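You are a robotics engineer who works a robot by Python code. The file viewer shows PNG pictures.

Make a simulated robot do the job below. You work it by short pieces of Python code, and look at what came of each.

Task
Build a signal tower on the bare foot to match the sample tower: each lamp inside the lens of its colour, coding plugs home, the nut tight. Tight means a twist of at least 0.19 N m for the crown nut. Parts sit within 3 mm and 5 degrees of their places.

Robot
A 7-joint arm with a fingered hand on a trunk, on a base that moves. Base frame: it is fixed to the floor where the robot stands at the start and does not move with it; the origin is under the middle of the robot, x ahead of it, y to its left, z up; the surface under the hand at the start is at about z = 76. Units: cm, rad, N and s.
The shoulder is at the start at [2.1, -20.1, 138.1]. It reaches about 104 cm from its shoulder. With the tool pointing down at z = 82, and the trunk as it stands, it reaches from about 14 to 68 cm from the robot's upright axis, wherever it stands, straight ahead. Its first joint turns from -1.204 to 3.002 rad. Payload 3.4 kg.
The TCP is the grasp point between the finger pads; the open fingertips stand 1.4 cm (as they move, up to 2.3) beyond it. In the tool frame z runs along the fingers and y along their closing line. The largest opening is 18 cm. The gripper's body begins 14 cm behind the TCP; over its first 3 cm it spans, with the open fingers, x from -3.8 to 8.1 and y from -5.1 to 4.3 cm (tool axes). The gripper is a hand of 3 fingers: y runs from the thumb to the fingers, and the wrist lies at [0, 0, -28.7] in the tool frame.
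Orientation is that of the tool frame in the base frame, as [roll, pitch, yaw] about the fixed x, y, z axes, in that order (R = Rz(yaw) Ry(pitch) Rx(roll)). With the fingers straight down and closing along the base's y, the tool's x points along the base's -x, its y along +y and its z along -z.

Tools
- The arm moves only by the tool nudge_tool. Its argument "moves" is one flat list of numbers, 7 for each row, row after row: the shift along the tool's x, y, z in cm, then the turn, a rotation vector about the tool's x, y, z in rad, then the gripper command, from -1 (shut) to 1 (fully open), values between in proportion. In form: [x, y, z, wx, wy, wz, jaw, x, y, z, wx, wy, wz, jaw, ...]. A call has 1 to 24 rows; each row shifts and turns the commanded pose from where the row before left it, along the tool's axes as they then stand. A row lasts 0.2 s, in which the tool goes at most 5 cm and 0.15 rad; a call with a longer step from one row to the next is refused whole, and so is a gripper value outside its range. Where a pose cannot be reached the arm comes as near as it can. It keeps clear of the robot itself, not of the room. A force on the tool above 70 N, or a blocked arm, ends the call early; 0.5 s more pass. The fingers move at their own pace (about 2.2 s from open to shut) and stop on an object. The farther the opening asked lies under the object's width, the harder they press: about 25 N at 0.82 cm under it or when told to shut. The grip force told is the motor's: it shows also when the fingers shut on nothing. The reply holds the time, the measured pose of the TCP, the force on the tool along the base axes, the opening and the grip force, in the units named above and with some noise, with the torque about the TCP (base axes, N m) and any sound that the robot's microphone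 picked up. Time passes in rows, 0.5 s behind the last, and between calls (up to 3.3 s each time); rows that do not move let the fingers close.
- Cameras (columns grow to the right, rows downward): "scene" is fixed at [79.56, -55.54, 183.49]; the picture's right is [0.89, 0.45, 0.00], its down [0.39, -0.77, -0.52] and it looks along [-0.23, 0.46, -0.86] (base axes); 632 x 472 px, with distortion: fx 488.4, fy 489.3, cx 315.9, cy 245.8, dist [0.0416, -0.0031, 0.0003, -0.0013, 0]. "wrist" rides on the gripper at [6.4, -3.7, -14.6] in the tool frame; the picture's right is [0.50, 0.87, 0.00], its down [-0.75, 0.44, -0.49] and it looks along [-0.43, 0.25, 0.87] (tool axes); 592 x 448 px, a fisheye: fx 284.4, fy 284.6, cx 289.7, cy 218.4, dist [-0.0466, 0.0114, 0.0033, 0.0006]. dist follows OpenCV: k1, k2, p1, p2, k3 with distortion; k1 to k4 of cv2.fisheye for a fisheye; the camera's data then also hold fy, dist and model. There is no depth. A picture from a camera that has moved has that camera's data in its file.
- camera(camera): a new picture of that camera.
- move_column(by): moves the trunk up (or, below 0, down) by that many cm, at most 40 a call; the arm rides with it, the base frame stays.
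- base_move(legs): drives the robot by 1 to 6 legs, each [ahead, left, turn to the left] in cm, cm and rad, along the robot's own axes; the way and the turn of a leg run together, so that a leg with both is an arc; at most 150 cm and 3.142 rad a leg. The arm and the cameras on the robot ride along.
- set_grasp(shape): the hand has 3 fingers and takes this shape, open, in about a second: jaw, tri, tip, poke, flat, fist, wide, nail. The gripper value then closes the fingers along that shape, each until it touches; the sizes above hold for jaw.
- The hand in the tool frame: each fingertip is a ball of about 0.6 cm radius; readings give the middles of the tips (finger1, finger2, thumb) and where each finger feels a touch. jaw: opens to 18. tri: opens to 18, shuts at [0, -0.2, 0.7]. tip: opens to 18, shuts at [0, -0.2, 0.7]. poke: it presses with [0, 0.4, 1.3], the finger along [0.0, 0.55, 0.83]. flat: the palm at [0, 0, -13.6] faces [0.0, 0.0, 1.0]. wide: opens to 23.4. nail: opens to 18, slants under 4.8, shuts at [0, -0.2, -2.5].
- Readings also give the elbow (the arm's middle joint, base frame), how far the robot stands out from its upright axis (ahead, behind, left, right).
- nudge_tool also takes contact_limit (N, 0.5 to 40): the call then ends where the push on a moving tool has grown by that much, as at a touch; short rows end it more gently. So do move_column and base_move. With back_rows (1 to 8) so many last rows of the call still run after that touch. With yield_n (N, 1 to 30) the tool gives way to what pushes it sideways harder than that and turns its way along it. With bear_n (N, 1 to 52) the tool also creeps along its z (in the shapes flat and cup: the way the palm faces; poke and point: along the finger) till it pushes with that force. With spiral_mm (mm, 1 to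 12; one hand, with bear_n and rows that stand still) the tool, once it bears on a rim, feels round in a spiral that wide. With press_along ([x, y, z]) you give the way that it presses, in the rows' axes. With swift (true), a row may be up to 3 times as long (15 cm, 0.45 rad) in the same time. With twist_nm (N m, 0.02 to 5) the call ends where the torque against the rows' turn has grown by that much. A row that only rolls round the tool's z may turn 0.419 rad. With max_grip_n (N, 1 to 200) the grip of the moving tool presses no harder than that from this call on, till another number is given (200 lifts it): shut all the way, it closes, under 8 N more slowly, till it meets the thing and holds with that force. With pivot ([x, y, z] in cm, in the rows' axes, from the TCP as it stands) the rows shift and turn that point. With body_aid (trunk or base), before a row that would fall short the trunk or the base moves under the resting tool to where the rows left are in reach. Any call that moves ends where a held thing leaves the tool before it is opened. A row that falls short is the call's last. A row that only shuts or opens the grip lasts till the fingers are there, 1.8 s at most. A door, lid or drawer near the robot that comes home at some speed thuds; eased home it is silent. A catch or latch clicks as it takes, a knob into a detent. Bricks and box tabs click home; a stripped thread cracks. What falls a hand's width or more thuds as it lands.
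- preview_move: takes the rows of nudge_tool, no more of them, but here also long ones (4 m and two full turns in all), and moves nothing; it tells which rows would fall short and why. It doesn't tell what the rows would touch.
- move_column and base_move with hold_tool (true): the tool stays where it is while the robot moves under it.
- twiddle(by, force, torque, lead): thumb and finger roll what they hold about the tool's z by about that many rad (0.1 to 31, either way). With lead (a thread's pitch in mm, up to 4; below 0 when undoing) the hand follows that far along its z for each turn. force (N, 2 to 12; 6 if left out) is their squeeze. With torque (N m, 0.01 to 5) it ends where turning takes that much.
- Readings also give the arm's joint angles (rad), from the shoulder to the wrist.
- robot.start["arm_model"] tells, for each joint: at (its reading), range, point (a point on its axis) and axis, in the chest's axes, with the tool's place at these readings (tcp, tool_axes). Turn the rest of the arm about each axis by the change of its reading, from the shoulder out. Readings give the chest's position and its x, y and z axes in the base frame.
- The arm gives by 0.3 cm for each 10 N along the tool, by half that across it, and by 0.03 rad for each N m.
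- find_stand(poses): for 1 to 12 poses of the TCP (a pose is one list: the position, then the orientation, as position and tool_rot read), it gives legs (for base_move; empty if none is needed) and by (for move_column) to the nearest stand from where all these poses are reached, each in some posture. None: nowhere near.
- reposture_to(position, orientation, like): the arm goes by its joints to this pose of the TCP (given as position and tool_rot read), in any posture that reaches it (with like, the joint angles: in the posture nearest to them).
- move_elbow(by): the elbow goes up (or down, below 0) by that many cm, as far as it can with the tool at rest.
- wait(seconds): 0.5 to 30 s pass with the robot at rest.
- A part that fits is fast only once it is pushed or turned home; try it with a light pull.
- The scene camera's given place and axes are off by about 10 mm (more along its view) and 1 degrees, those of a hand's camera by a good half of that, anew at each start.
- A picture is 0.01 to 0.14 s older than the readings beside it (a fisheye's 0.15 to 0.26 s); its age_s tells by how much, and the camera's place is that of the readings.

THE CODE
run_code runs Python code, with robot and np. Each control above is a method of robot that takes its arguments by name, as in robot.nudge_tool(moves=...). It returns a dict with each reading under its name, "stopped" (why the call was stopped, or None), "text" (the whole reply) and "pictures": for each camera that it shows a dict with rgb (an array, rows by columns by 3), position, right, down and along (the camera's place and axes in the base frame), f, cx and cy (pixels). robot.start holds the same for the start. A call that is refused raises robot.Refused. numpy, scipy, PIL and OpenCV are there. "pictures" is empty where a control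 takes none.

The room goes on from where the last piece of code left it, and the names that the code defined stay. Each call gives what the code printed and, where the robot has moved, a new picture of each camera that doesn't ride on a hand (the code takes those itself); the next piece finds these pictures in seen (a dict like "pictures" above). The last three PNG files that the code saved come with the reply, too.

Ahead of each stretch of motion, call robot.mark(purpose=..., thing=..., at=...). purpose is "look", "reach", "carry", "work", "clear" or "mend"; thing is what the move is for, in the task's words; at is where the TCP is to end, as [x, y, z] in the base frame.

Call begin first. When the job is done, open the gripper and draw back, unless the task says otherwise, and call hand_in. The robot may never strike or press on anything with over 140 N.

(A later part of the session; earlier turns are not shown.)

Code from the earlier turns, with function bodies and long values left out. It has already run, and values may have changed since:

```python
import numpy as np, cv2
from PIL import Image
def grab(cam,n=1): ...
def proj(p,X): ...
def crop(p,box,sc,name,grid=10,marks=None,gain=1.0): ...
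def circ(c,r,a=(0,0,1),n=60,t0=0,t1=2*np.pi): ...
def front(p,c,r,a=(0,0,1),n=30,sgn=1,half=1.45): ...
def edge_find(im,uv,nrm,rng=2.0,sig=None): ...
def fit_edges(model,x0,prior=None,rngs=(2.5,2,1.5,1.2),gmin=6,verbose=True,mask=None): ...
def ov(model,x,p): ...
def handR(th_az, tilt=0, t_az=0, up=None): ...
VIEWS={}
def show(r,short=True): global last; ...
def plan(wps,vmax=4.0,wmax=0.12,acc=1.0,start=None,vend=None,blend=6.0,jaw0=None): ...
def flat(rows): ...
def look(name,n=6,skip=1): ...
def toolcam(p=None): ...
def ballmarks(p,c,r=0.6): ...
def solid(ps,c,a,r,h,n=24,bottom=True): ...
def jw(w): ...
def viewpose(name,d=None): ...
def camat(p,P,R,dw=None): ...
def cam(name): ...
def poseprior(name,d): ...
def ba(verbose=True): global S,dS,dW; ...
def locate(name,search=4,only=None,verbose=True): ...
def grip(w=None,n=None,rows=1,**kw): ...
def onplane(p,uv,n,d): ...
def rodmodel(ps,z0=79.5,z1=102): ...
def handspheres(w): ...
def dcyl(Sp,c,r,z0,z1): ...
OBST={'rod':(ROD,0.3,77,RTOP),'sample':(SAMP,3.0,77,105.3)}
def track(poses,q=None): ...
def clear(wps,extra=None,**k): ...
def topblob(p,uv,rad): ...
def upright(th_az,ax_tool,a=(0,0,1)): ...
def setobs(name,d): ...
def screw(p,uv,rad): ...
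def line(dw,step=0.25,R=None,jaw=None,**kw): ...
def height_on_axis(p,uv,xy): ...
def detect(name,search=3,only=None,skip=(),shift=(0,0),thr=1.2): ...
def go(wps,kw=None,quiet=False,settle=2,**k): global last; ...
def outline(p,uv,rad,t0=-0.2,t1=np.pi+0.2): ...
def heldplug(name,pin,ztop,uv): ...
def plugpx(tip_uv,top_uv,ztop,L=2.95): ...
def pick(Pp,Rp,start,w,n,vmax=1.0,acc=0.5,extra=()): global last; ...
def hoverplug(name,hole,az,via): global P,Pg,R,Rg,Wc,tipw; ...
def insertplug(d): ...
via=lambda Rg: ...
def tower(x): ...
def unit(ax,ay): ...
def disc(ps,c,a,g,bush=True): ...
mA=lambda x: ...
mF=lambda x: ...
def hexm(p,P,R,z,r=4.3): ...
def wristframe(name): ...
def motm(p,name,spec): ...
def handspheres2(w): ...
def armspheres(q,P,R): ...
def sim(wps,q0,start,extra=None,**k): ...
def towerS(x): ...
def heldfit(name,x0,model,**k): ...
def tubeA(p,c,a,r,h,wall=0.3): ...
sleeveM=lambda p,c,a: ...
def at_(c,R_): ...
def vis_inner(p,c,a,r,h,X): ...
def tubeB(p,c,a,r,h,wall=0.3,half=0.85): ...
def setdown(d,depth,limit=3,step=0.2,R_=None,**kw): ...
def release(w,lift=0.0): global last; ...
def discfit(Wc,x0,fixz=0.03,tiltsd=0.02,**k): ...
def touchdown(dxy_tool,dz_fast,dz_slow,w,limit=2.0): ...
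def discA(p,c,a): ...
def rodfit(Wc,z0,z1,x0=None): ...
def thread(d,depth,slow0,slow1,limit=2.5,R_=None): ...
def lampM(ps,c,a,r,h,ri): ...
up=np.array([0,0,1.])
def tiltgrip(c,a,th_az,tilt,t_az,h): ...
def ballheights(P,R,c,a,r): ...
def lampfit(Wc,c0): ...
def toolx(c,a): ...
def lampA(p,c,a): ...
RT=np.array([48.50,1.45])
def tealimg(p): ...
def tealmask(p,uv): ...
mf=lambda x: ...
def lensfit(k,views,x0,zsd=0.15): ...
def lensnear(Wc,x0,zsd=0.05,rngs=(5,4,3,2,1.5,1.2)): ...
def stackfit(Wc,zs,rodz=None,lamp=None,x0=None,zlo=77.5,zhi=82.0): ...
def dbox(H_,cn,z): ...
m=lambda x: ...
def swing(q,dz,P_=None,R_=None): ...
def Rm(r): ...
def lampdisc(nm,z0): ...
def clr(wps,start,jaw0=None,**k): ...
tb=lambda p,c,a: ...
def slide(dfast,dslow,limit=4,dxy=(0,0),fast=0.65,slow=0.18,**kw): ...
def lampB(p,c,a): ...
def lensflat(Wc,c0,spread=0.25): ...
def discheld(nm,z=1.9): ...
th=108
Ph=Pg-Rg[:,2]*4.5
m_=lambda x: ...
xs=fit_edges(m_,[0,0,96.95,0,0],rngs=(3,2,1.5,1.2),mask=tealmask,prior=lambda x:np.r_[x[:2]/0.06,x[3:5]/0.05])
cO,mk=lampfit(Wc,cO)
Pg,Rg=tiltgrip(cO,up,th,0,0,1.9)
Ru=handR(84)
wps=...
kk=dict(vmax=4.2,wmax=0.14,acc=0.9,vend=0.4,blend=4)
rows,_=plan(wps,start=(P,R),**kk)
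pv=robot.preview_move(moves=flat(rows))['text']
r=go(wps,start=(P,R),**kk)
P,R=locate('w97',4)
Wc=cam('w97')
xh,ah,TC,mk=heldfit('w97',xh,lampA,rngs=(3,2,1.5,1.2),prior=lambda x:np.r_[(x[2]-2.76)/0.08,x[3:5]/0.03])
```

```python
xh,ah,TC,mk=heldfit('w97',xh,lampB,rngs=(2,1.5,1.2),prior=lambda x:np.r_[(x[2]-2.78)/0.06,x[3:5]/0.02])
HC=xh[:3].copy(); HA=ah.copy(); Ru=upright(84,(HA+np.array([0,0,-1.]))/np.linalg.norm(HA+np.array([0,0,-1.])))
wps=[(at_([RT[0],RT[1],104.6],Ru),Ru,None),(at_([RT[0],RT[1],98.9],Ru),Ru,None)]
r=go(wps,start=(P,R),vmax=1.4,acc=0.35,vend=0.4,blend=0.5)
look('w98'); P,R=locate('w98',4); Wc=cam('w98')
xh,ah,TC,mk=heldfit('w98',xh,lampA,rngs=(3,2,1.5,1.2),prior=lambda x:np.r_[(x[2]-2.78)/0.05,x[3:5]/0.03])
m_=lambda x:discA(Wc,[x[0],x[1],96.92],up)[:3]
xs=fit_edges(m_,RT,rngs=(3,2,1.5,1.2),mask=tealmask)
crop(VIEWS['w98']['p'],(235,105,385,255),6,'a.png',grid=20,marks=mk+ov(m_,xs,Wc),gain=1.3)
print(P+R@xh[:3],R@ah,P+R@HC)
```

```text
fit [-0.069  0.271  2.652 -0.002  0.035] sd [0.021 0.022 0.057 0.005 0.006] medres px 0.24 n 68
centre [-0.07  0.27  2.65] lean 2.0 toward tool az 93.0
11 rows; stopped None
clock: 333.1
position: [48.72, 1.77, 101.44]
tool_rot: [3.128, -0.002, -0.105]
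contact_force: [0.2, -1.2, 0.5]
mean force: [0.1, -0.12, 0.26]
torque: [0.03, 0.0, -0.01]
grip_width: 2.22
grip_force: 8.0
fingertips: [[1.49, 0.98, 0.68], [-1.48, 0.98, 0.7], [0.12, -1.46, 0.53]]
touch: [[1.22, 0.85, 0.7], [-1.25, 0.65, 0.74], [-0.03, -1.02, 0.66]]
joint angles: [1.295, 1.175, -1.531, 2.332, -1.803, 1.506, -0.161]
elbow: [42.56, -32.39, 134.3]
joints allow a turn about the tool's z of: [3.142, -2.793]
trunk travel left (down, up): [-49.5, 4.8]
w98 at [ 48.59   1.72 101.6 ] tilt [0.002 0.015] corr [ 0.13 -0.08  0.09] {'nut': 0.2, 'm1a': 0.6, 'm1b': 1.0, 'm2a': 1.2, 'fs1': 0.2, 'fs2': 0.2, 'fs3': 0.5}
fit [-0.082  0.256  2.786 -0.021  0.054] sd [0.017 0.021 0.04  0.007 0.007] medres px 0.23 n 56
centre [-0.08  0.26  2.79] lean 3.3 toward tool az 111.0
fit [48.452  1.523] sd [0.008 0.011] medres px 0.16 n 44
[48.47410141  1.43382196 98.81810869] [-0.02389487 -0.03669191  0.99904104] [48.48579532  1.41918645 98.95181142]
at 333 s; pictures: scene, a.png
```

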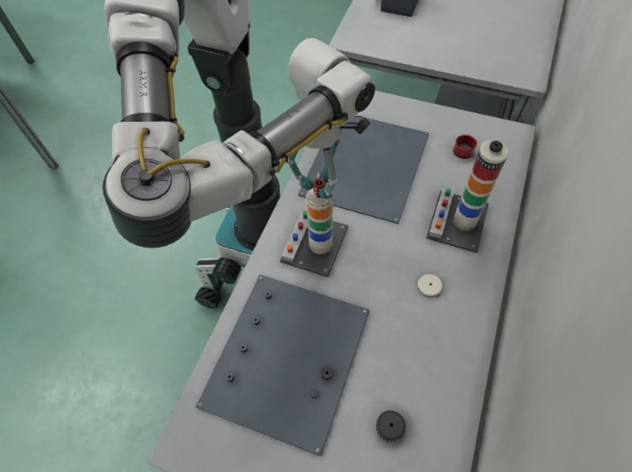

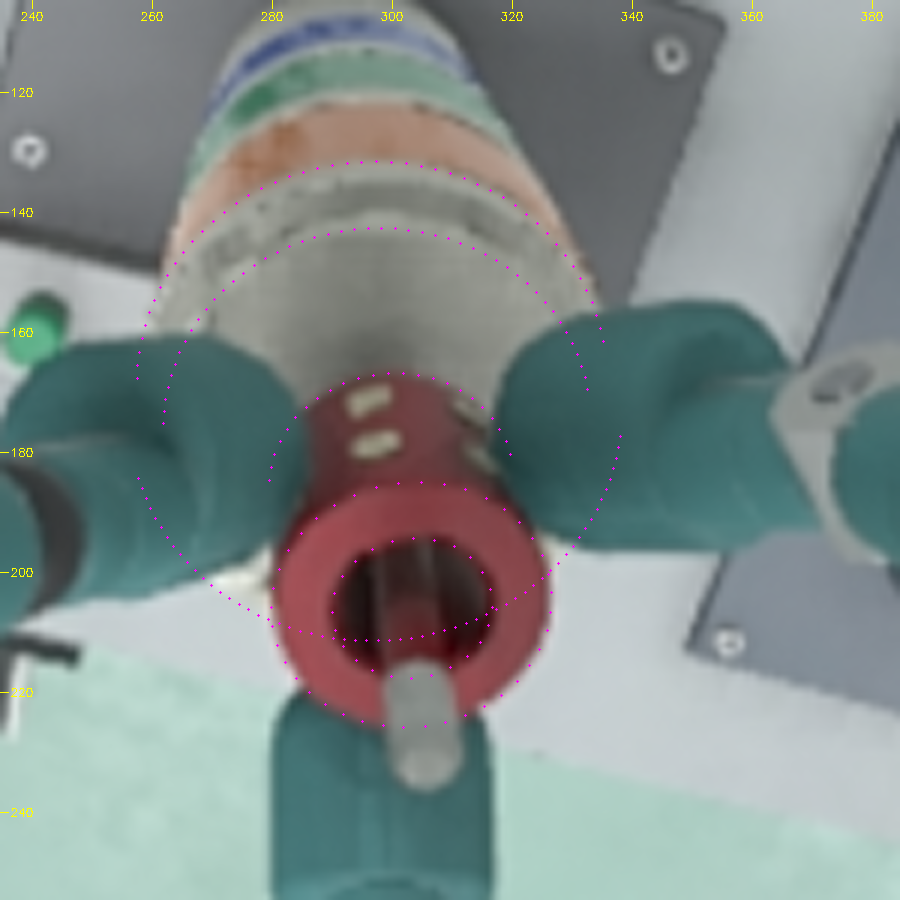

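```python
robot.mark(purpose='work',thing='red lamp',at=[float(P[0]),float(P[1]),float(P[2]-1.7)])
r=setdown([-0.02,0.08],2.6,limit=9.5,step=0.15); print(r.get('heard'))
look('w99'); P,R=locate('w99',4); Wc=cam('w99')
xh,ah,TC,mk=heldfit('w99',xh,lampA,rngs=(3,2,1.5,1.2))
crop(VIEWS['w99']['p'],(235,105,385,275),6,'a.png',grid=20,marks=mk,gain=1.3)
print(P+R@xh[:3],R@ah)
```

```text
clock: 337.1
position: [48.65, 1.78, 99.74]
tool_rot: [3.128, 0.0, -0.105]
contact_force: [-1.5, 0.0, 1.8]
torque: [0.02, 0.02, 0.02]
grip_width: 2.02
grip_force: 8.0
fingertips: [[1.53, 0.96, 0.74], [-1.48, 0.98, 0.7], [0.02, -1.54, 0.66]]
touch: [[1.24, 0.79, 0.69], [-1.15, 0.75, 0.65], [-0.07, -1.01, 0.69]]
joint angles: [1.258, 1.166, -1.545, 2.314, -1.845, 1.48, -0.164]
elbow: [42.57, -32.02, 133.39]
joints allow a turn about the tool's z of: [3.142, -2.793]
trunk travel left (down, up): [-49.5, 4.8]
heard: snap
stopped in row 17: the force on the tool changed by as much as was asked; the commanded pose now lies on the row's line, as far along as the tool got
snap
w99 at [48.61  1.75 99.77] tilt [0.003 0.014] corr [ 0.14 -0.01  0.03] {'p1': 0.1, 'nut': 0.2, 'm1a': 0.2, 'm1b': 0.7, 'm2a': 0.7, 'fs2': 0.0, 'fs3': 0.5}
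fit [-0.087  0.274  2.678 -0.018  0.038] sd [0.024 0.049 0.067 0.008 0.015] medres px 0.22 n 53
centre [-0.09  0.27  2.68] lean 2.4 toward tool az 115.0
[48.4834177   1.44400994 97.09317489] [-0.01918389 -0.02208698  0.99957207]
at 337 s; pictures: scene, a.png
```

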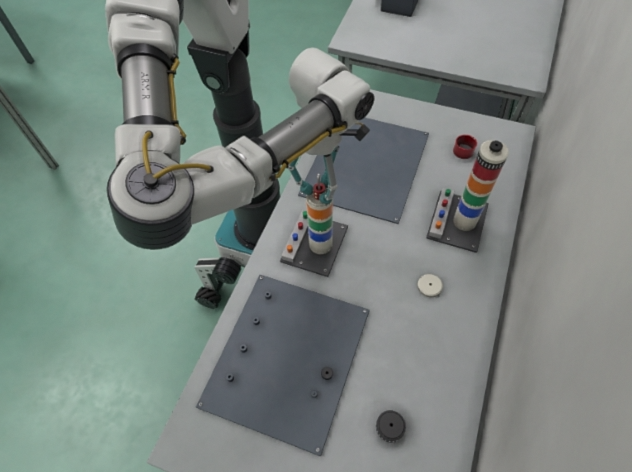

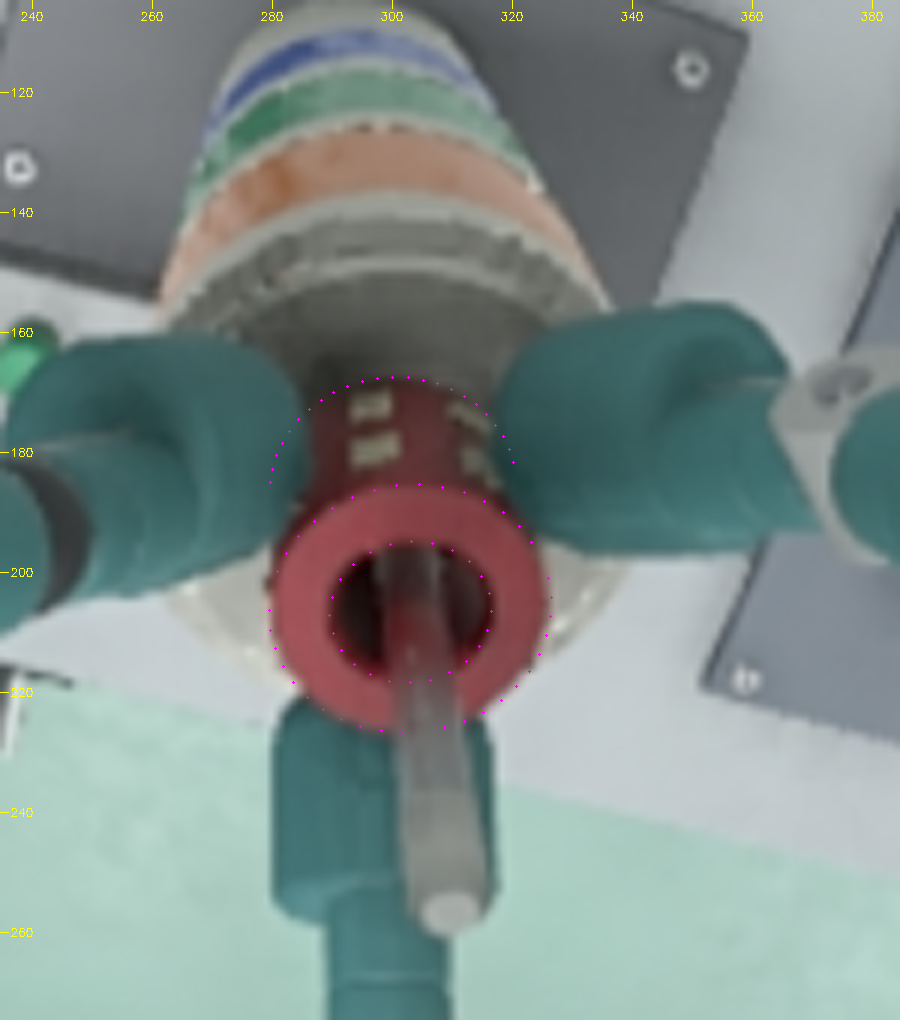

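```python
OBST['lamp']=(OBST['lamp'][0],1.4,77,100.0)
cL=np.array([71.05,48.0,75.87])
for th,tl,taz,th2 in ((84,13,225,150),(100,13,225,160),(60,13,225,125),(84,15,225,150)):
    Pg,Rg=tiltgrip(cL,up,th,tl,taz,2.3); Ph=Pg-Rg[:,2]*5.0
    wps=[(P+np.array([0,0,2.4]),None,None),(P+np.array([0.9,7,2.8]),None,jw(5)),(np.array([67,43,90]),Rg,jw(7.6)),(Ph,Rg,jw(7.6))]
    kk=dict(vmax=4.4,wmax=0.14,acc=0.8,blend=3)
    print(th,tl,taz,ballheights(Pg,Rg,cL,up,2.94))
    q,ps=sim(wps,last['joint angles'],(P,R),jaw0=jw(4.6),**kk); q,ps=sim([(Pg,Rg,None)],q,ps,jaw0=jw(7.4))
    HAt=Rg.T@up; HCt=Rg.T@(cL-Pg); Ru=upright(th2,HAt); f_=lambda c:np.array(c)-Ru@HCt
    q,ps=sim([(Pg+np.array([-1,-1,6]),None,None),(f_([55,17,104]),Ru,None),(f_([50,5,107.3]),Ru,None),(f_([*RT,106.4]),Ru,None),(f_([*RT,96.9]),Ru,None)],q,ps,jaw0=jw(5.6),**kk)
    rows,_=plan(wps+[(Pg,Rg,None)],start=(P,R),**kk); print('   ',robot.preview_move(moves=flat(rows))['text'].split('\n')[0])
print(clr(wps,(P,R),jaw0=jw(4.6),**kk)[:7])
```

```text
84 13 225 [(3.54, 2.44), (3.62, 1.56), (3.44, 2.92)]
19 rows {'hand-rod': (1.7, 2), 'hand-stack': (1.8, 0), 'hand-lamp': (0.7, 0), 'hand-table': (5.5, 18)} q [ 1.11 -0.09 -1.51  0.84 -2.06  1.12 -0.34] margin [1.7 0.3 1.  0.2 0.8 0.5 2.7] elbow [ 53.  11. 122.] err 0.0
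4 rows {'hand-table': (0.7, 3)} q [ 1.04 -0.18 -1.5   0.59 -2.06  1.01 -0.47] margin [1.9 0.2 1.1 0.6 0.8 0.9 2.5] elbow [ 51.  14. 120.] err 0.0
22 rows {'hand-rod': (2.4, 18), 'hand-stack': (0.8, 21), 'hand-lamp': (1.3, 20), 'hand-table': (1.6, 0)} q [ 1.2   1.38 -1.54  2.23 -1.64  1.22 -1.65] margin [1.6 0.2 1.  0.2 0.8 0.6 1.3] elbow [ 35. -36. 135.] err 0.0
    every row is in reach
100 13 225 [(3.56, 2.65), (3.63, 1.5), (3.42, 2.75)]
19 rows {'hand-rod': (1.7, 2), 'hand-stack': (1.8, 0), 'hand-lamp': (0.7, 0), 'hand-table': (5.5, 18)} q [ 1.12 -0.09 -1.54  0.83 -2.04  1.11 -0.61] margin [1.7 0.3 1.  0.2 0.8 0.5 2.4] elbow [ 53.  11. 122.] err 0.0
4 rows {'hand-table': (0.6, 3)} q [ 1.05 -0.18 -1.53  0.59 -2.04  1.01 -0.74] margin [1.9 0.2 1.  0.6 0.8 0.9 2.3] elbow [ 51.  14. 120.] err 0.0
22 rows {'hand-rod': (2.4, 18), 'hand-stack': (0.7, 21), 'hand-lamp': (1.3, 20), 'hand-table': (1.5, 0)} q [ 1.23  1.4  -1.58  2.25 -1.66  1.19 -1.82] margin [1.6 0.2 1.  0.2 0.8 0.6 1.2] elbow [ 35. -36. 136.] err 0.0
    every row is in reach
60 13 225 [(3.54, 2.12), (3.58, 1.75), (3.48, 3.08)]
19 rows {'hand-rod': (1.7, 2), 'hand-stack': (1.8, 0), 'hand-lamp': (0.7, 0), 'hand-table': (5.8, 18)} q [ 1.09 -0.09 -1.48  0.84 -2.1   1.13  0.07] margin [1.7 0.3 1.  0.2 0.8 0.5 2.8] elbow [ 53.  10. 122.] err 0.0
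4 rows {'hand-table': (0.9, 3)} q [ 1.03 -0.18 -1.46  0.6  -2.1   1.03 -0.06] margin [1.9 0.2 1.1 0.6 0.8 0.9 2.9] elbow [ 51.  14. 120.] err 0.0
22 rows {'hand-rod': (2.4, 18), 'hand-stack': (0.9, 21), 'hand-lamp': (1.3, 20), 'hand-table': (1.8, 0)} q [ 1.16  1.38 -1.49  2.23 -1.65  1.23 -1.22] margin [1.6 0.2 1.1 0.2 0.8 0.6 1.8] elbow [ 35. -36. 135.] err 0.0
    every row is in reach
84 15 225 [(3.54, 2.46), (3.64, 1.44), (3.46, 3.02)]
19 rows {'hand-rod': (1.7, 2), 'hand-stack': (1.8, 0), 'hand-lamp': (0.7, 0), 'hand-table': (5.3, 18)} q [ 1.1  -0.05 -1.52  0.9  -2.09  1.1  -0.3 ] margin [1.7 0.3 1.  0.2 0.8 0.5 2.7] elbow [ 54.   9. 122.] err 0.0
4 rows {'hand-table': (0.5, 3)} q [ 1.03 -0.15 -1.51  0.67 -2.09  0.99 -0.42] margin [1.9 0.3 1.  0.6 0.8 0.9 2.6] elbow [ 51.  13. 120.] err 0.0
22 rows {'hand-rod': (2.4, 18), 'hand-stack': (0.6, 21), 'hand-lamp': (1.3, 20), 'hand-table': (1.5, 0)} q [ 1.19  1.4  -1.54  2.21 -1.6   1.19 -1.7 ] margin [1.6 0.3 1.  0.2 0.8 0.6 1.3] elbow [ 35. -36. 135.] err 0.0
    every row is in reach
[(1.8, 1.8, 0.7), (1.7, 3.1, 1.0), (1.7, 3.6, 1.4), (3.3, 4.0, 2.9), (6.2, 5.2, 5.3), (9.3, 7.5, 8.5), (12.1, 10.7, 12.0)]
at 337 s; pictures: scene
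```

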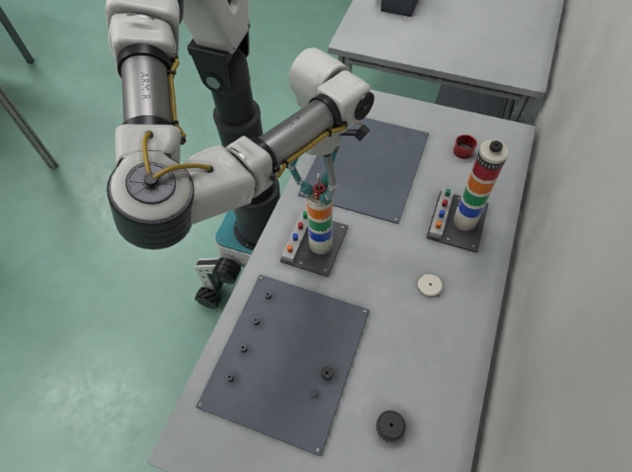

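```python
th,tl,taz=66,13,225
Pg,Rg=tiltgrip(cL,up,th,tl,taz,2.3); Ph=Pg-Rg[:,2]*5.0
wps=[(P+np.array([0,0,2.4]),None,None),(P+np.array([0.9,7,2.8]),None,jw(5)),(np.array([67,43,90]),Rg,jw(7.6)),(Ph,Rg,jw(7.6))]
robot.mark(purpose='clear',thing='red lamp',at=[float(v) for v in wps[1][0]])
release(4.6)
robot.mark(purpose='reach',thing='red lens',at=[float(v) for v in Pg])
r=go(wps,start=(P,R),**kk)
look('w100'); P,R=locate('w100',4); Wc=cam('w100')
cL2,mk=lensflat(Wc,[71.05,48.0,75.95],0.3)
crop(VIEWS['w100']['p'],(0,0,592,448),2,'a.png',grid=50,marks=mk,gain=1.2);
```

```text
released 4.65 [-0.6, -0.2, -0.6] [48.6, 1.73, 99.68] None None
21 rows; stopped None
clock: 342.9
position: [70.26, 47.19, 83.96]
tool_rot: [-2.928, -0.085, -0.428]
contact_force: [0.2, 0.9, 0.5]
mean force: [0.11, 0.18, -0.27]
torque: [0.03, -0.01, 0.01]
grip_width: 7.48
grip_force: 0.1
fingertips: [[3.82, 2.09, 0.67], [-3.78, 2.18, 0.75], [0.03, -4.34, 0.7]]
joint angles: [1.11, -0.079, -1.489, 0.876, -2.093, 1.155, -0.003]
elbow: [53.68, 10.1, 121.2]
joints allow a turn about the tool's z of: [3.142, -2.967]
trunk travel left (down, up): [-48.7, 5.6]
w100 at [70.15 47.23 83.9 ] tilt [-0.161 -0.158] corr [ 0.05  0.01 -0.  ] {'m2b': 0.4}
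[(3644, [70.98, 47.98, 76.05]), (3565, [70.98, 47.98, 76.05]), (2103, [70.87, 48.26, 75.84]), (1832, [71.03, 48.26, 75.94])]
at 343 s; pictures: scene, a.png
```

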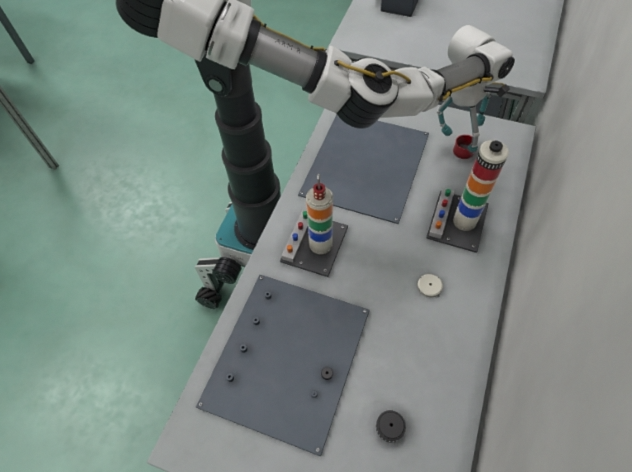

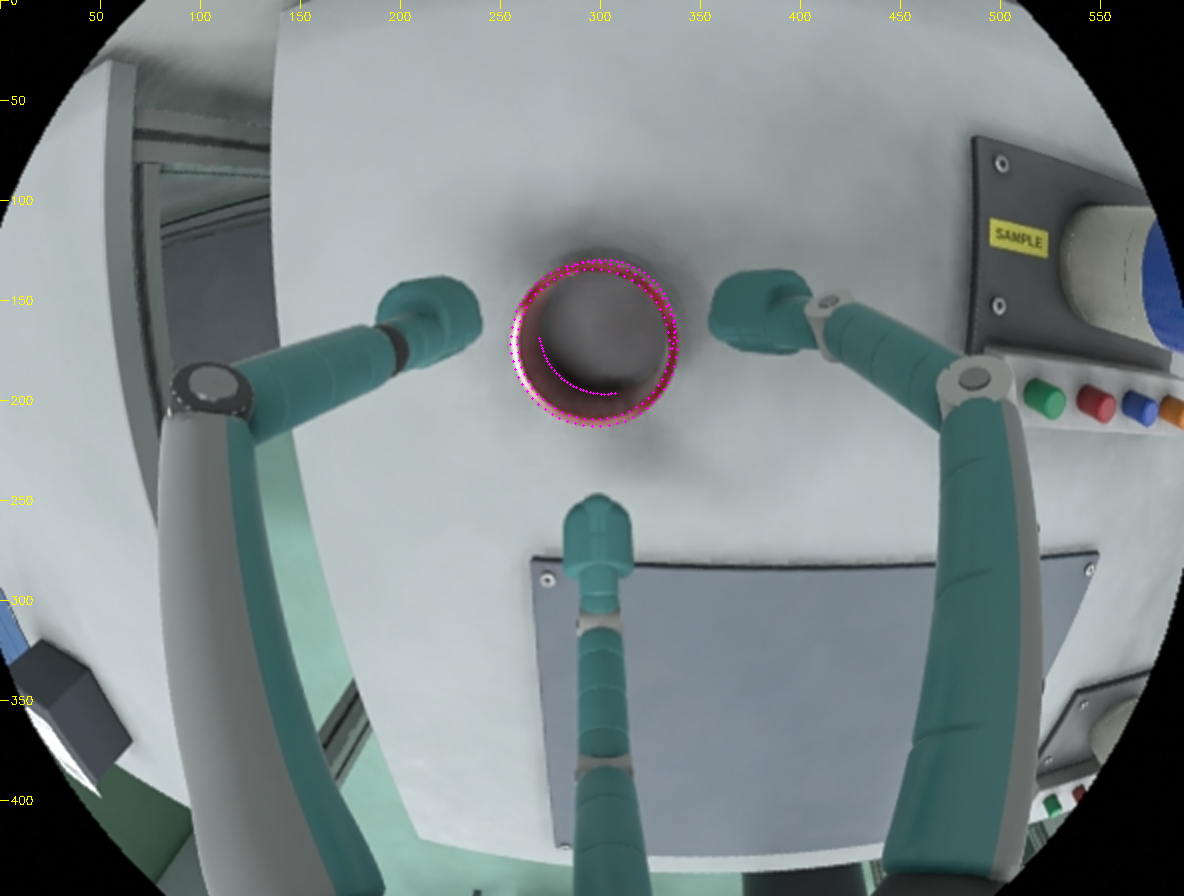

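```python
cL=np.array([cL2[0],cL2[1],75.93]); Pg,Rg=tiltgrip(cL,up,th,tl,taz,2.3)
r=pick(Pg,Rg,(P,R),7.4,7)
look('w101'); P,R=locate('w101',4)
xh,ah,TC,mk=heldfit('w101',toolx(cL+[0,0,0.15],up),tb,rngs=(4,3,2,1.5,1.2))
crop(VIEWS['w101']['p'],(200,100,400,280),5,'a.png',grid=20,marks=mk,gain=1.3)
print(P+R@xh[:3],R@ah)
```

```text
None
clock: 346.2
position: [71.09, 47.9, 78.96]
tool_rot: [-2.93, -0.085, -0.428]
contact_force: [0.1, -0.4, 0.3]
mean force: [0.01, -0.07, 0.09]
torque: [0.01, 0.01, 0.01]
grip_width: 5.51
grip_force: 6.7
fingertips: [[3.1, 1.72, 0.69], [-2.99, 1.65, 0.65], [-0.02, -3.17, 0.74]]
touch: [[2.63, 1.61, 0.71], [-2.53, 1.48, 0.82], [0.02, -2.82, 0.58]]
joint angles: [1.049, -0.166, -1.485, 0.656, -2.096, 1.049, -0.115]
elbow: [51.38, 13.23, 119.59]
joints allow a turn about the tool's z of: [3.142, -2.793]
trunk travel left (down, up): [-48.7, 5.6]
fit [-0.585  0.664  3.017  0.118 -0.234] sd [0.012 0.019 0.022 0.004 0.007] medres px 0.35 n 59
centre [-0.59  0.66  3.02] lean 14.7 toward tool az -63.0
[70.75651752 48.01420748 75.78298316] [0.03673176 0.00545317 0.99930973]
at 346 s; pictures: scene, a.png
```

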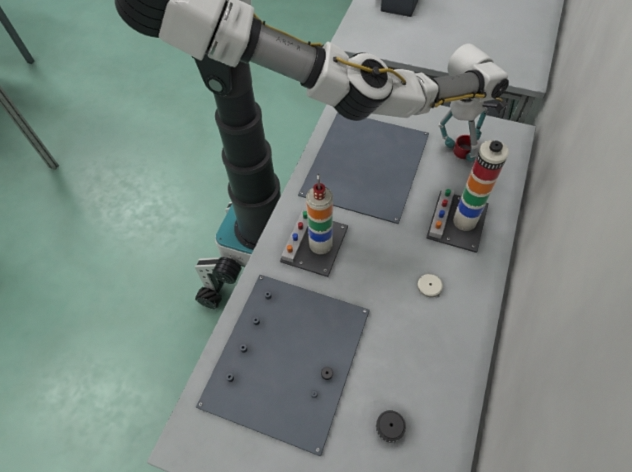

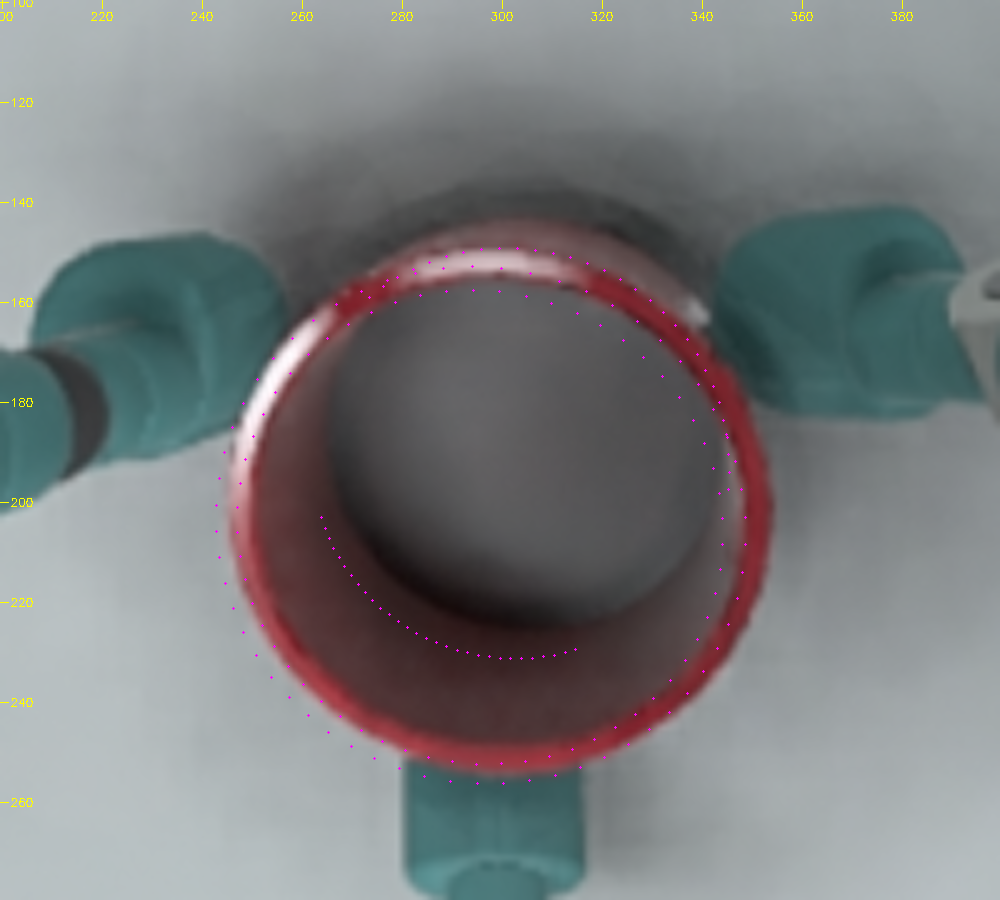

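```python
def score(mm,x_):
    sc=0
    for p_,X in mm(x_):
        uv=proj(p_,X); tg=np.gradient(uv,axis=0); tg/=np.linalg.norm(tg,axis=1)[:,None]+1e-9; e,g=edge_find(p_['rgb'],uv,np.c_[tg[:,1],-tg[:,0]],1.2); sc+=(np.minimum(g,30)*(np.linalg.norm(e-uv,axis=1)<0.8)*tealmask(p_,uv)).sum()
    return sc
def bestheld(nm,model,x0,spread=0.2,prior=None):
    TC=toolcam(VIEWS[nm]['p']); mm=lambda x:model(TC,x[:3],-unit(-x[3],-x[4])); res=[]
    for dx in(-spread,0,spread):
        for dy in(-spread,0,spread):
            x_=fit_edges(mm,np.array(x0,float)+[dx,dy,0,0,0],rngs=(2.5,2,1.5,1.2),mask=tealmask,prior=prior,verbose=False); res.append((score(mm,x_),x_))
    res.sort(key=lambda o:-o[0]); print([(int(s_),x_.round(2).tolist()) for s_,x_ in res[:3]]); x_=res[0][1]
    return x_,-unit(-x_[3],-x_[4]),ov(mm,x_,TC)
xh,ah,mk=bestheld('w101',tb,[-0.1,0.55,2.9,0.07,-0.2],0.2)
crop(VIEWS['w101']['p'],(200,100,400,280),5,'a.png',grid=20,marks=mk,gain=1.3)
print(P+R@xh[:3],R@ah)
HC=xh[:3]+np.array([-0.04,0.02,0.13]); HA=ah.copy(); Ru=upright(115,HA)
wps=[(P+np.array([-1,-1,6]),None,None),(at_([55,17,104],Ru),Ru,None),(at_([50,5.5,107.3],Ru),Ru,None),(at_([RT[0],RT[1],106.4],Ru),Ru,None)]
kk=dict(vmax=4.4,wmax=0.14,acc=0.9,vend=0.8,blend=4)
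sim(wps,last['joint angles'],(P,R),jaw0=jw(5.6),**kk); rows,_=plan(wps,start=(P,R),**kk); print(robot.preview_move(moves=flat(rows))['text'])
```

```text
[(3069, [-0.1, 0.62, 2.84, 0.07, -0.21]), (3067, [-0.1, 0.6, 2.85, 0.07, -0.21]), (2006, [0.04, 0.66, 2.53, 0.1, -0.28])]
[71.18921404 47.82606723 76.00479171] [-0.01719673  0.00817105  0.99981816]
20 rows {'hand-rod': (3.6, 16), 'hand-table': (1.7, 0)} q [ 1.33  1.46 -1.36  2.33 -1.47  1.39 -1.01] margin [1.6 0.3 1.1 0.2 0.8 0.6 2. ] elbow [ 33. -37. 137.] err 0.0
every row is in reach
fingertips at the last pose, as now bent (base frame): [[51.8, 1.2, 108.5], [46.4, -1.3, 108.1], [47.1, 4.2, 109.4]]
at 346 s; pictures: scene, a.png
```

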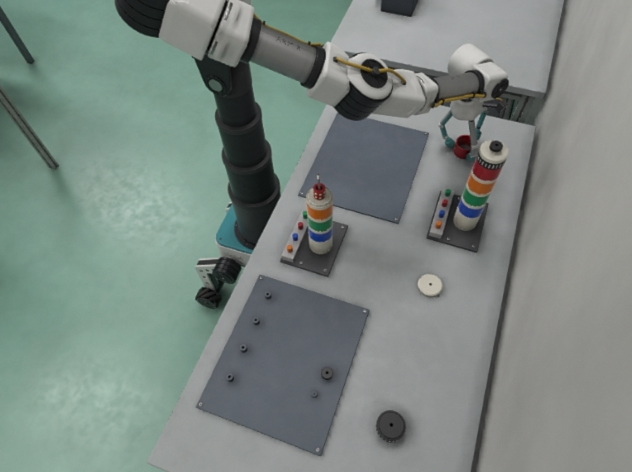

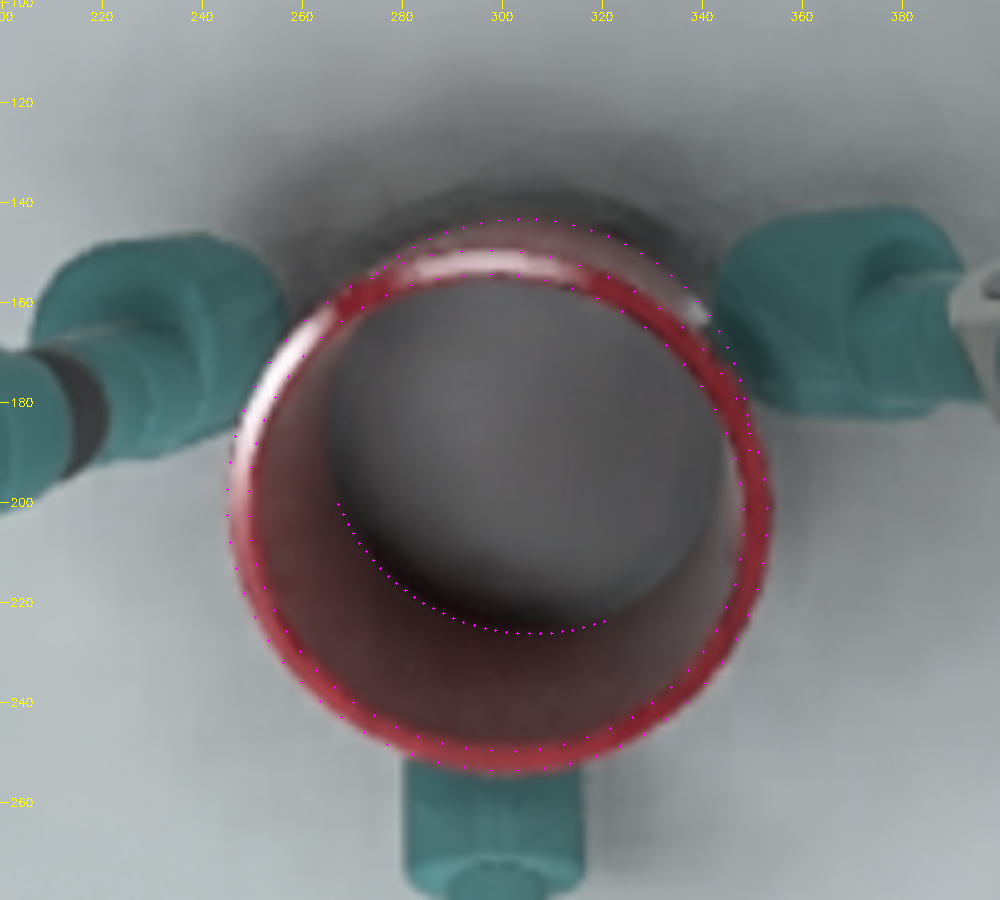

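```python
robot.mark(purpose='carry',thing='red lens',at=[float(v) for v in at_([RT[0],RT[1],96.95],Ru)])
r=go(wps,start=(P,R),quiet=True,**kk)
look('w102',3); P,R=locate('w102',4)
xh,ah,mk=bestheld('w102',tb,xh,0.1)
c=P+R@xh[:3]; print(c,R@ah)
assert np.linalg.norm(c[:2]-RT)<1.0 and abs(xh[2]-2.85)<0.3 and (R@ah)[2]>0.997
HC=xh[:3]+np.array([-0.04,0.02,0.13]); HA=ah.copy(); Ru=upright(115,HA)
r=go([(at_([RT[0],RT[1],103],Ru),Ru,None),(at_([RT[0],RT[1],98.3],Ru),Ru,None)],start=(P,R),vmax=1.6,acc=0.5,vend=0.4,blend=2)
look('w103'); P,R=locate('w103',4); Wc=cam('w103')
xh,ah,mk=bestheld('w103',tb,xh,0.1)
xs,mk1=stackfit(Wc,[82.5,86.2,87.35,91.0,92.15,95.8],zlo=None)
crop(VIEWS['w103']['p'],(200,80,400,280),5,'a.png',grid=20,marks=mk+mk1,gain=1.3)
print(P+R@xh[:3],R@ah,P+R@HC)
```

```text
22 rows -> [48.49, 1.19, 109.36] F [-0.3, 0.1, 0.3] w 5.5 elbow [34.42, -36.94, 136.68] [1.372, 1.433, -1.393, 2.347, -1.473, 1.398, -0.963]
w102 at [ 48.54   1.33 109.36] tilt [ 0.027 -0.222] corr [0.35 0.06 0.04] {'p1': 0.0, 'cap': 0.3, 'm1b': 0.5, 'm2a': 0.5, 'm2b': 0.2, 'fs2': 0.2, 'fs3': 0.8}
[(3827, [-0.07, 0.61, 2.87, 0.06, -0.18]), (3827, [-0.07, 0.61, 2.87, 0.06, -0.18]), (3776, [-0.07, 0.6, 2.87, 0.06, -0.18])]
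[ 48.64619327   1.40568778 106.42245461] [ 0.00704264 -0.03661939  0.99930399]
10 rows; stopped None
clock: 352.8
position: [48.26, 1.38, 101.48]
tool_rot: [-2.967, -0.058, 0.429]
contact_force: [-0.5, 0.1, 0.3]
mean force: [-0.19, 0.13, -0.82]
torque: [0.0, 0.0, 0.02]
grip_width: 5.49
grip_force: 7.5
fingertips: [[3.01, 1.8, 0.68], [-3.0, 1.74, 0.69], [-0.02, -3.17, 0.74]]
touch: [[2.59, 1.65, 0.71], [-2.58, 1.46, 0.79], [0.03, -2.8, 0.64]]
joint angles: [1.232, 1.379, -1.477, 2.328, -1.684, 1.292, -0.925]
elbow: [35.84, -36.32, 134.81]
joints allow a turn about the tool's z of: [3.84, -1.92]
trunk travel left (down, up): [-48.7, 5.6]
w103 at [ 48.24   1.33 101.49] tilt [ 0.021 -0.18 ] corr [ 0.03 -0.05  0.  ] {'p1': 0.1, 'p2': 0.1, 'p3': 0.3, 'cap': 0.2, 'm1b': 0.6, 'fs2': 0.2, 'fs3': 0.2}
[(3718, [-0.07, 0.58, 2.85, 0.07, -0.19]), (3693, [-0.08, 0.58, 2.86, 0.07, -0.19]), (3664, [-0.08, 0.58, 2.85, 0.07, -0.19])]
fit [48.618  1.534] sd [0.007 0.006] medres px 0.25 n 139
[48.35999785  1.29324007 98.58180267] [0.00293343 0.01764772 0.99983947] [48.34039345  1.2620875  98.42345882]
at 353 s; pictures: scene, a.png
```

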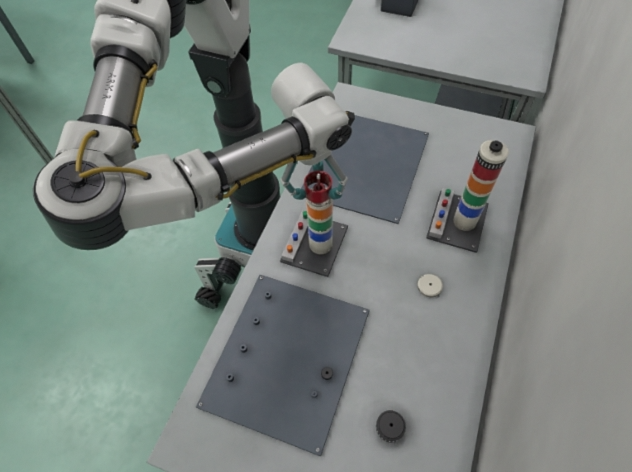

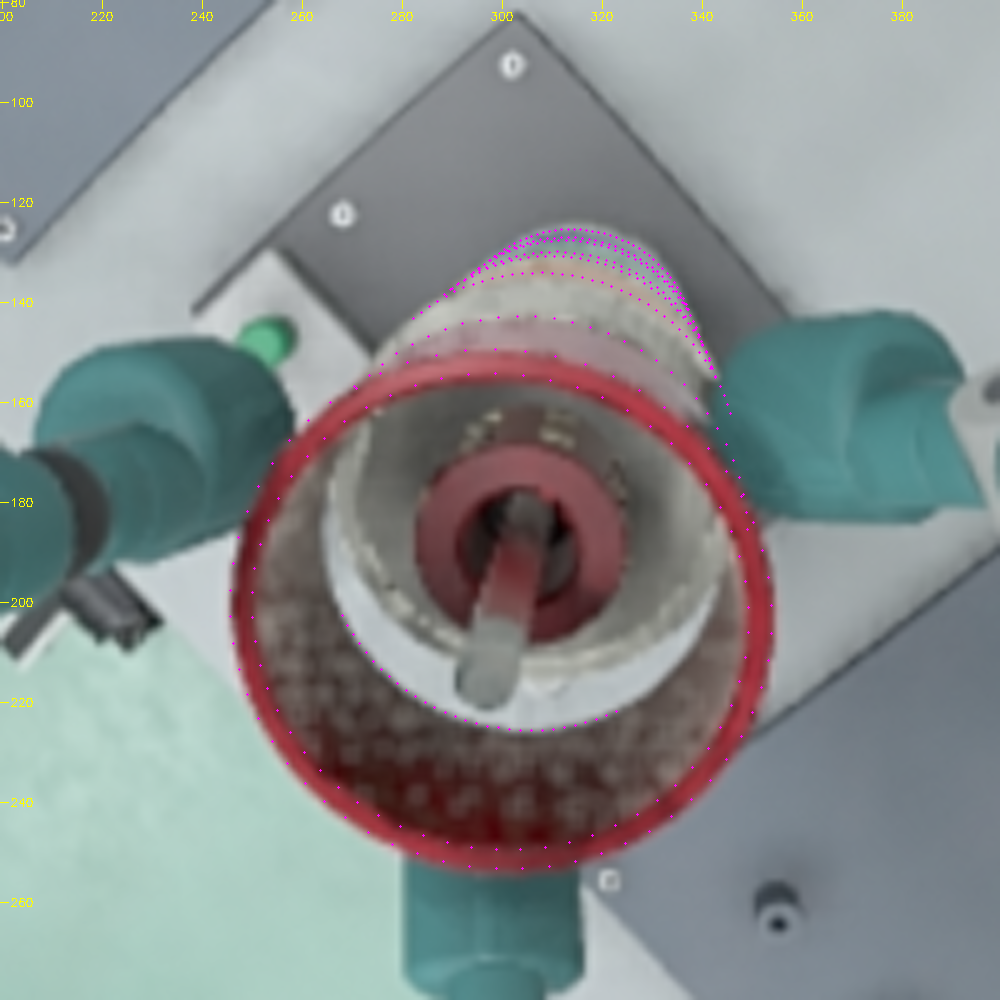

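```python
m_=lambda x:[(Wc,circ([x[0],x[1],99.9],1.33,up,40)),(Wc,circ([x[0],x[1],99.9],0.74,up,24)),(Wc,front(Wc,np.array([x[0],x[1],96.92]),2.94,up,30,sgn=-1,half=1.1))]
xa=fit_edges(m_,[48.55,1.48],rngs=(2.5,2,1.5,1.2))
tgt=0.6*xa+0.4*xs; d=tgt-(P+R@xh[:3])[:2]+0.015; print(d)
assert np.linalg.norm(d)<0.45
r=setdown(d,2.1,limit=3,step=0.18)
look('w104'); P,R=locate('w104',4); Wc=cam('w104')
xh2,ah2,mk=bestheld('w104',tb,xh,0.05)
xs,mk1=stackfit(Wc,[82.5,86.2,87.35,91.0,92.15,95.8],zlo=None)
crop(VIEWS['w104']['p'],(200,80,400,280),5,'a.png',grid=20,marks=mk+mk1,gain=1.3)
print(P+R@xh2[:3],R@ah2)
```

```text
fit [48.585  1.528] sd [0.007 0.006] medres px 0.28 n 65
[0.25332309 0.25204333]
clock: 355.5
position: [48.54, 1.6, 99.87]
tool_rot: [-2.967, -0.056, 0.429]
contact_force: [-1.6, 0.0, 1.5]
torque: [-0.02, 0.05, -0.01]
grip_width: 5.46
grip_force: 7.5
fingertips: [[3.01, 1.8, 0.68], [-3.0, 1.74, 0.69], [-0.02, -3.17, 0.74]]
touch: [[2.58, 1.66, 0.69], [-2.67, 1.55, 0.83], [0.0, -2.87, 0.65]]
joint angles: [1.204, 1.358, -1.489, 2.306, -1.716, 1.269, -0.923]
elbow: [36.67, -35.8, 134.07]
joints allow a turn about the tool's z of: [3.84, -1.92]
trunk travel left (down, up): [-48.4, 5.9]
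stopped in row 11: the force on the tool changed by as much as was asked; the commanded pose now lies on the row's line, as far along as the tool got
w104 at [48.57  1.57 99.91] tilt [ 0.023 -0.18 ] corr [ 0.09 -0.01 -0.08] {'p1': 0.2, 'p2': 0.1, 'cap': 0.3, 'm1b': 0.8, 'm2a': 0.7, 'fs2': 0.1, 'fs3': 0.2}
[(2869, [-0.06, 0.46, 2.81, 0.06, -0.15]), (2840, [-0.06, 0.55, 2.74, 0.08, -0.19]), (2838, [-0.07, 0.59, 2.82, 0.06, -0.2])]
fit [48.625  1.511] sd [0.009 0.007] medres px 0.39 n 144
[48.64440418  1.63827586 97.06168651] [ 0.01791839 -0.02176931  0.99960207]
at 356 s; pictures: scene, a.png
```

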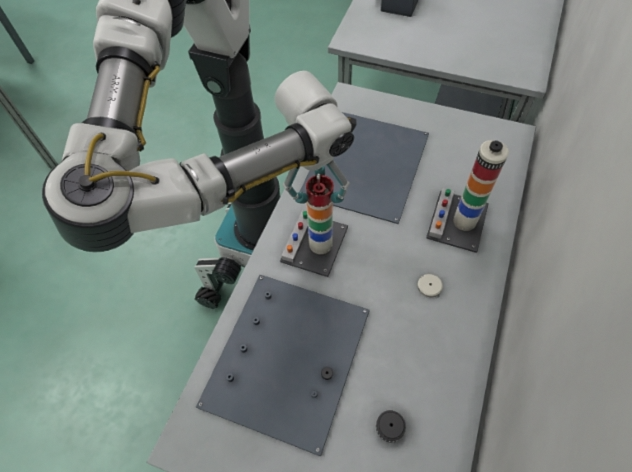

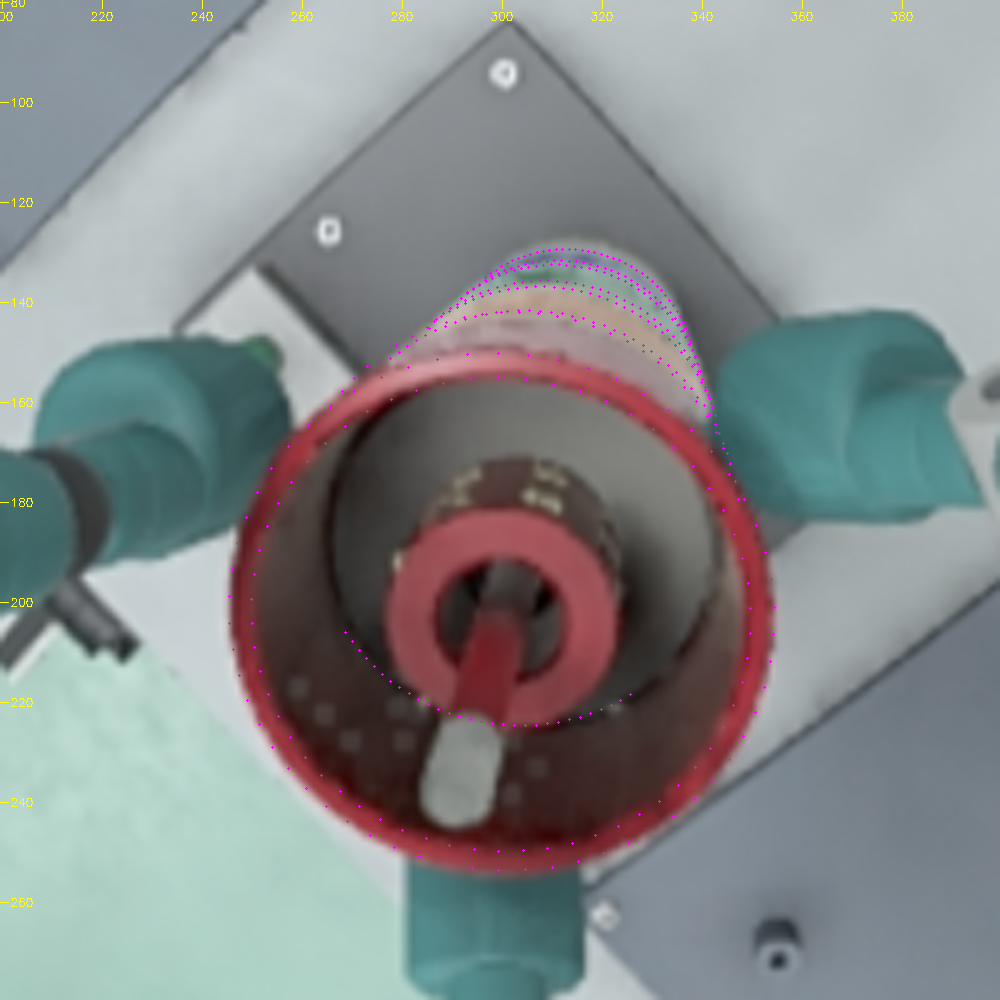

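```python
def bestviews(X,n=4,maxang=62):
    o=[]
    for nm in VIEWS:
        try: c_=cam(nm)
        except Exception: continue
        v=np.array(X)-c_['position']; dist=np.linalg.norm(v); ang=np.degrees(np.arccos(v@c_['along']/dist)); uv=proj(c_,[X])[0]
        if ang<maxang and 15<uv[0]<577 and 15<uv[1]<433 and tealmask(c_,uv[None])[0]: o.append((dist,nm,uv))
    o.sort(key=lambda t:t[0]); return o[:n]
rowsI=[]
for X,rad in (((81.3,-31.7,77.5),4.2),((77.4,2.85,76.6),4.2),((64.75,-27.8,77.3),2.6),((79,24.05,102.5),5)):
    ims=[]
    for dist,nm,uv in bestviews(X,4):
        h=int(rad/dist*284*1.15); c_=crop(VIEWS[nm]['p'],(uv[0]-h,uv[1]-h,uv[0]+h,uv[1]+h),4,None,grid=0,gain=1.7); c_=cv2.resize(c_,(360,360),interpolation=cv2.INTER_CUBIC); cv2.putText(c_,'%s %d'%(nm,dist),(4,14),0,0.5,(255,255,0),1); ims.append(c_)
    while len(ims)<4: ims.append(np.zeros((360,360,3),np.uint8))
    rowsI.append(np.hstack(ims))
Image.fromarray(np.vstack(rowsI[:2])).save('a.png'); Image.fromarray(np.vstack(rowsI[2:])).save('b.png')
Sp=grab('scene',16)
a1=crop(Sp,(465,132,520,187),12,None,grid=10,gain=1.5); a2=crop(Sp,(364,398,419,453),12,None,grid=10,gain=1.8)
Image.fromarray(np.hstack([a1,a2])).save('c.png')
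```

```text
at 356 s; pictures: a.png, b.png, c.png
```

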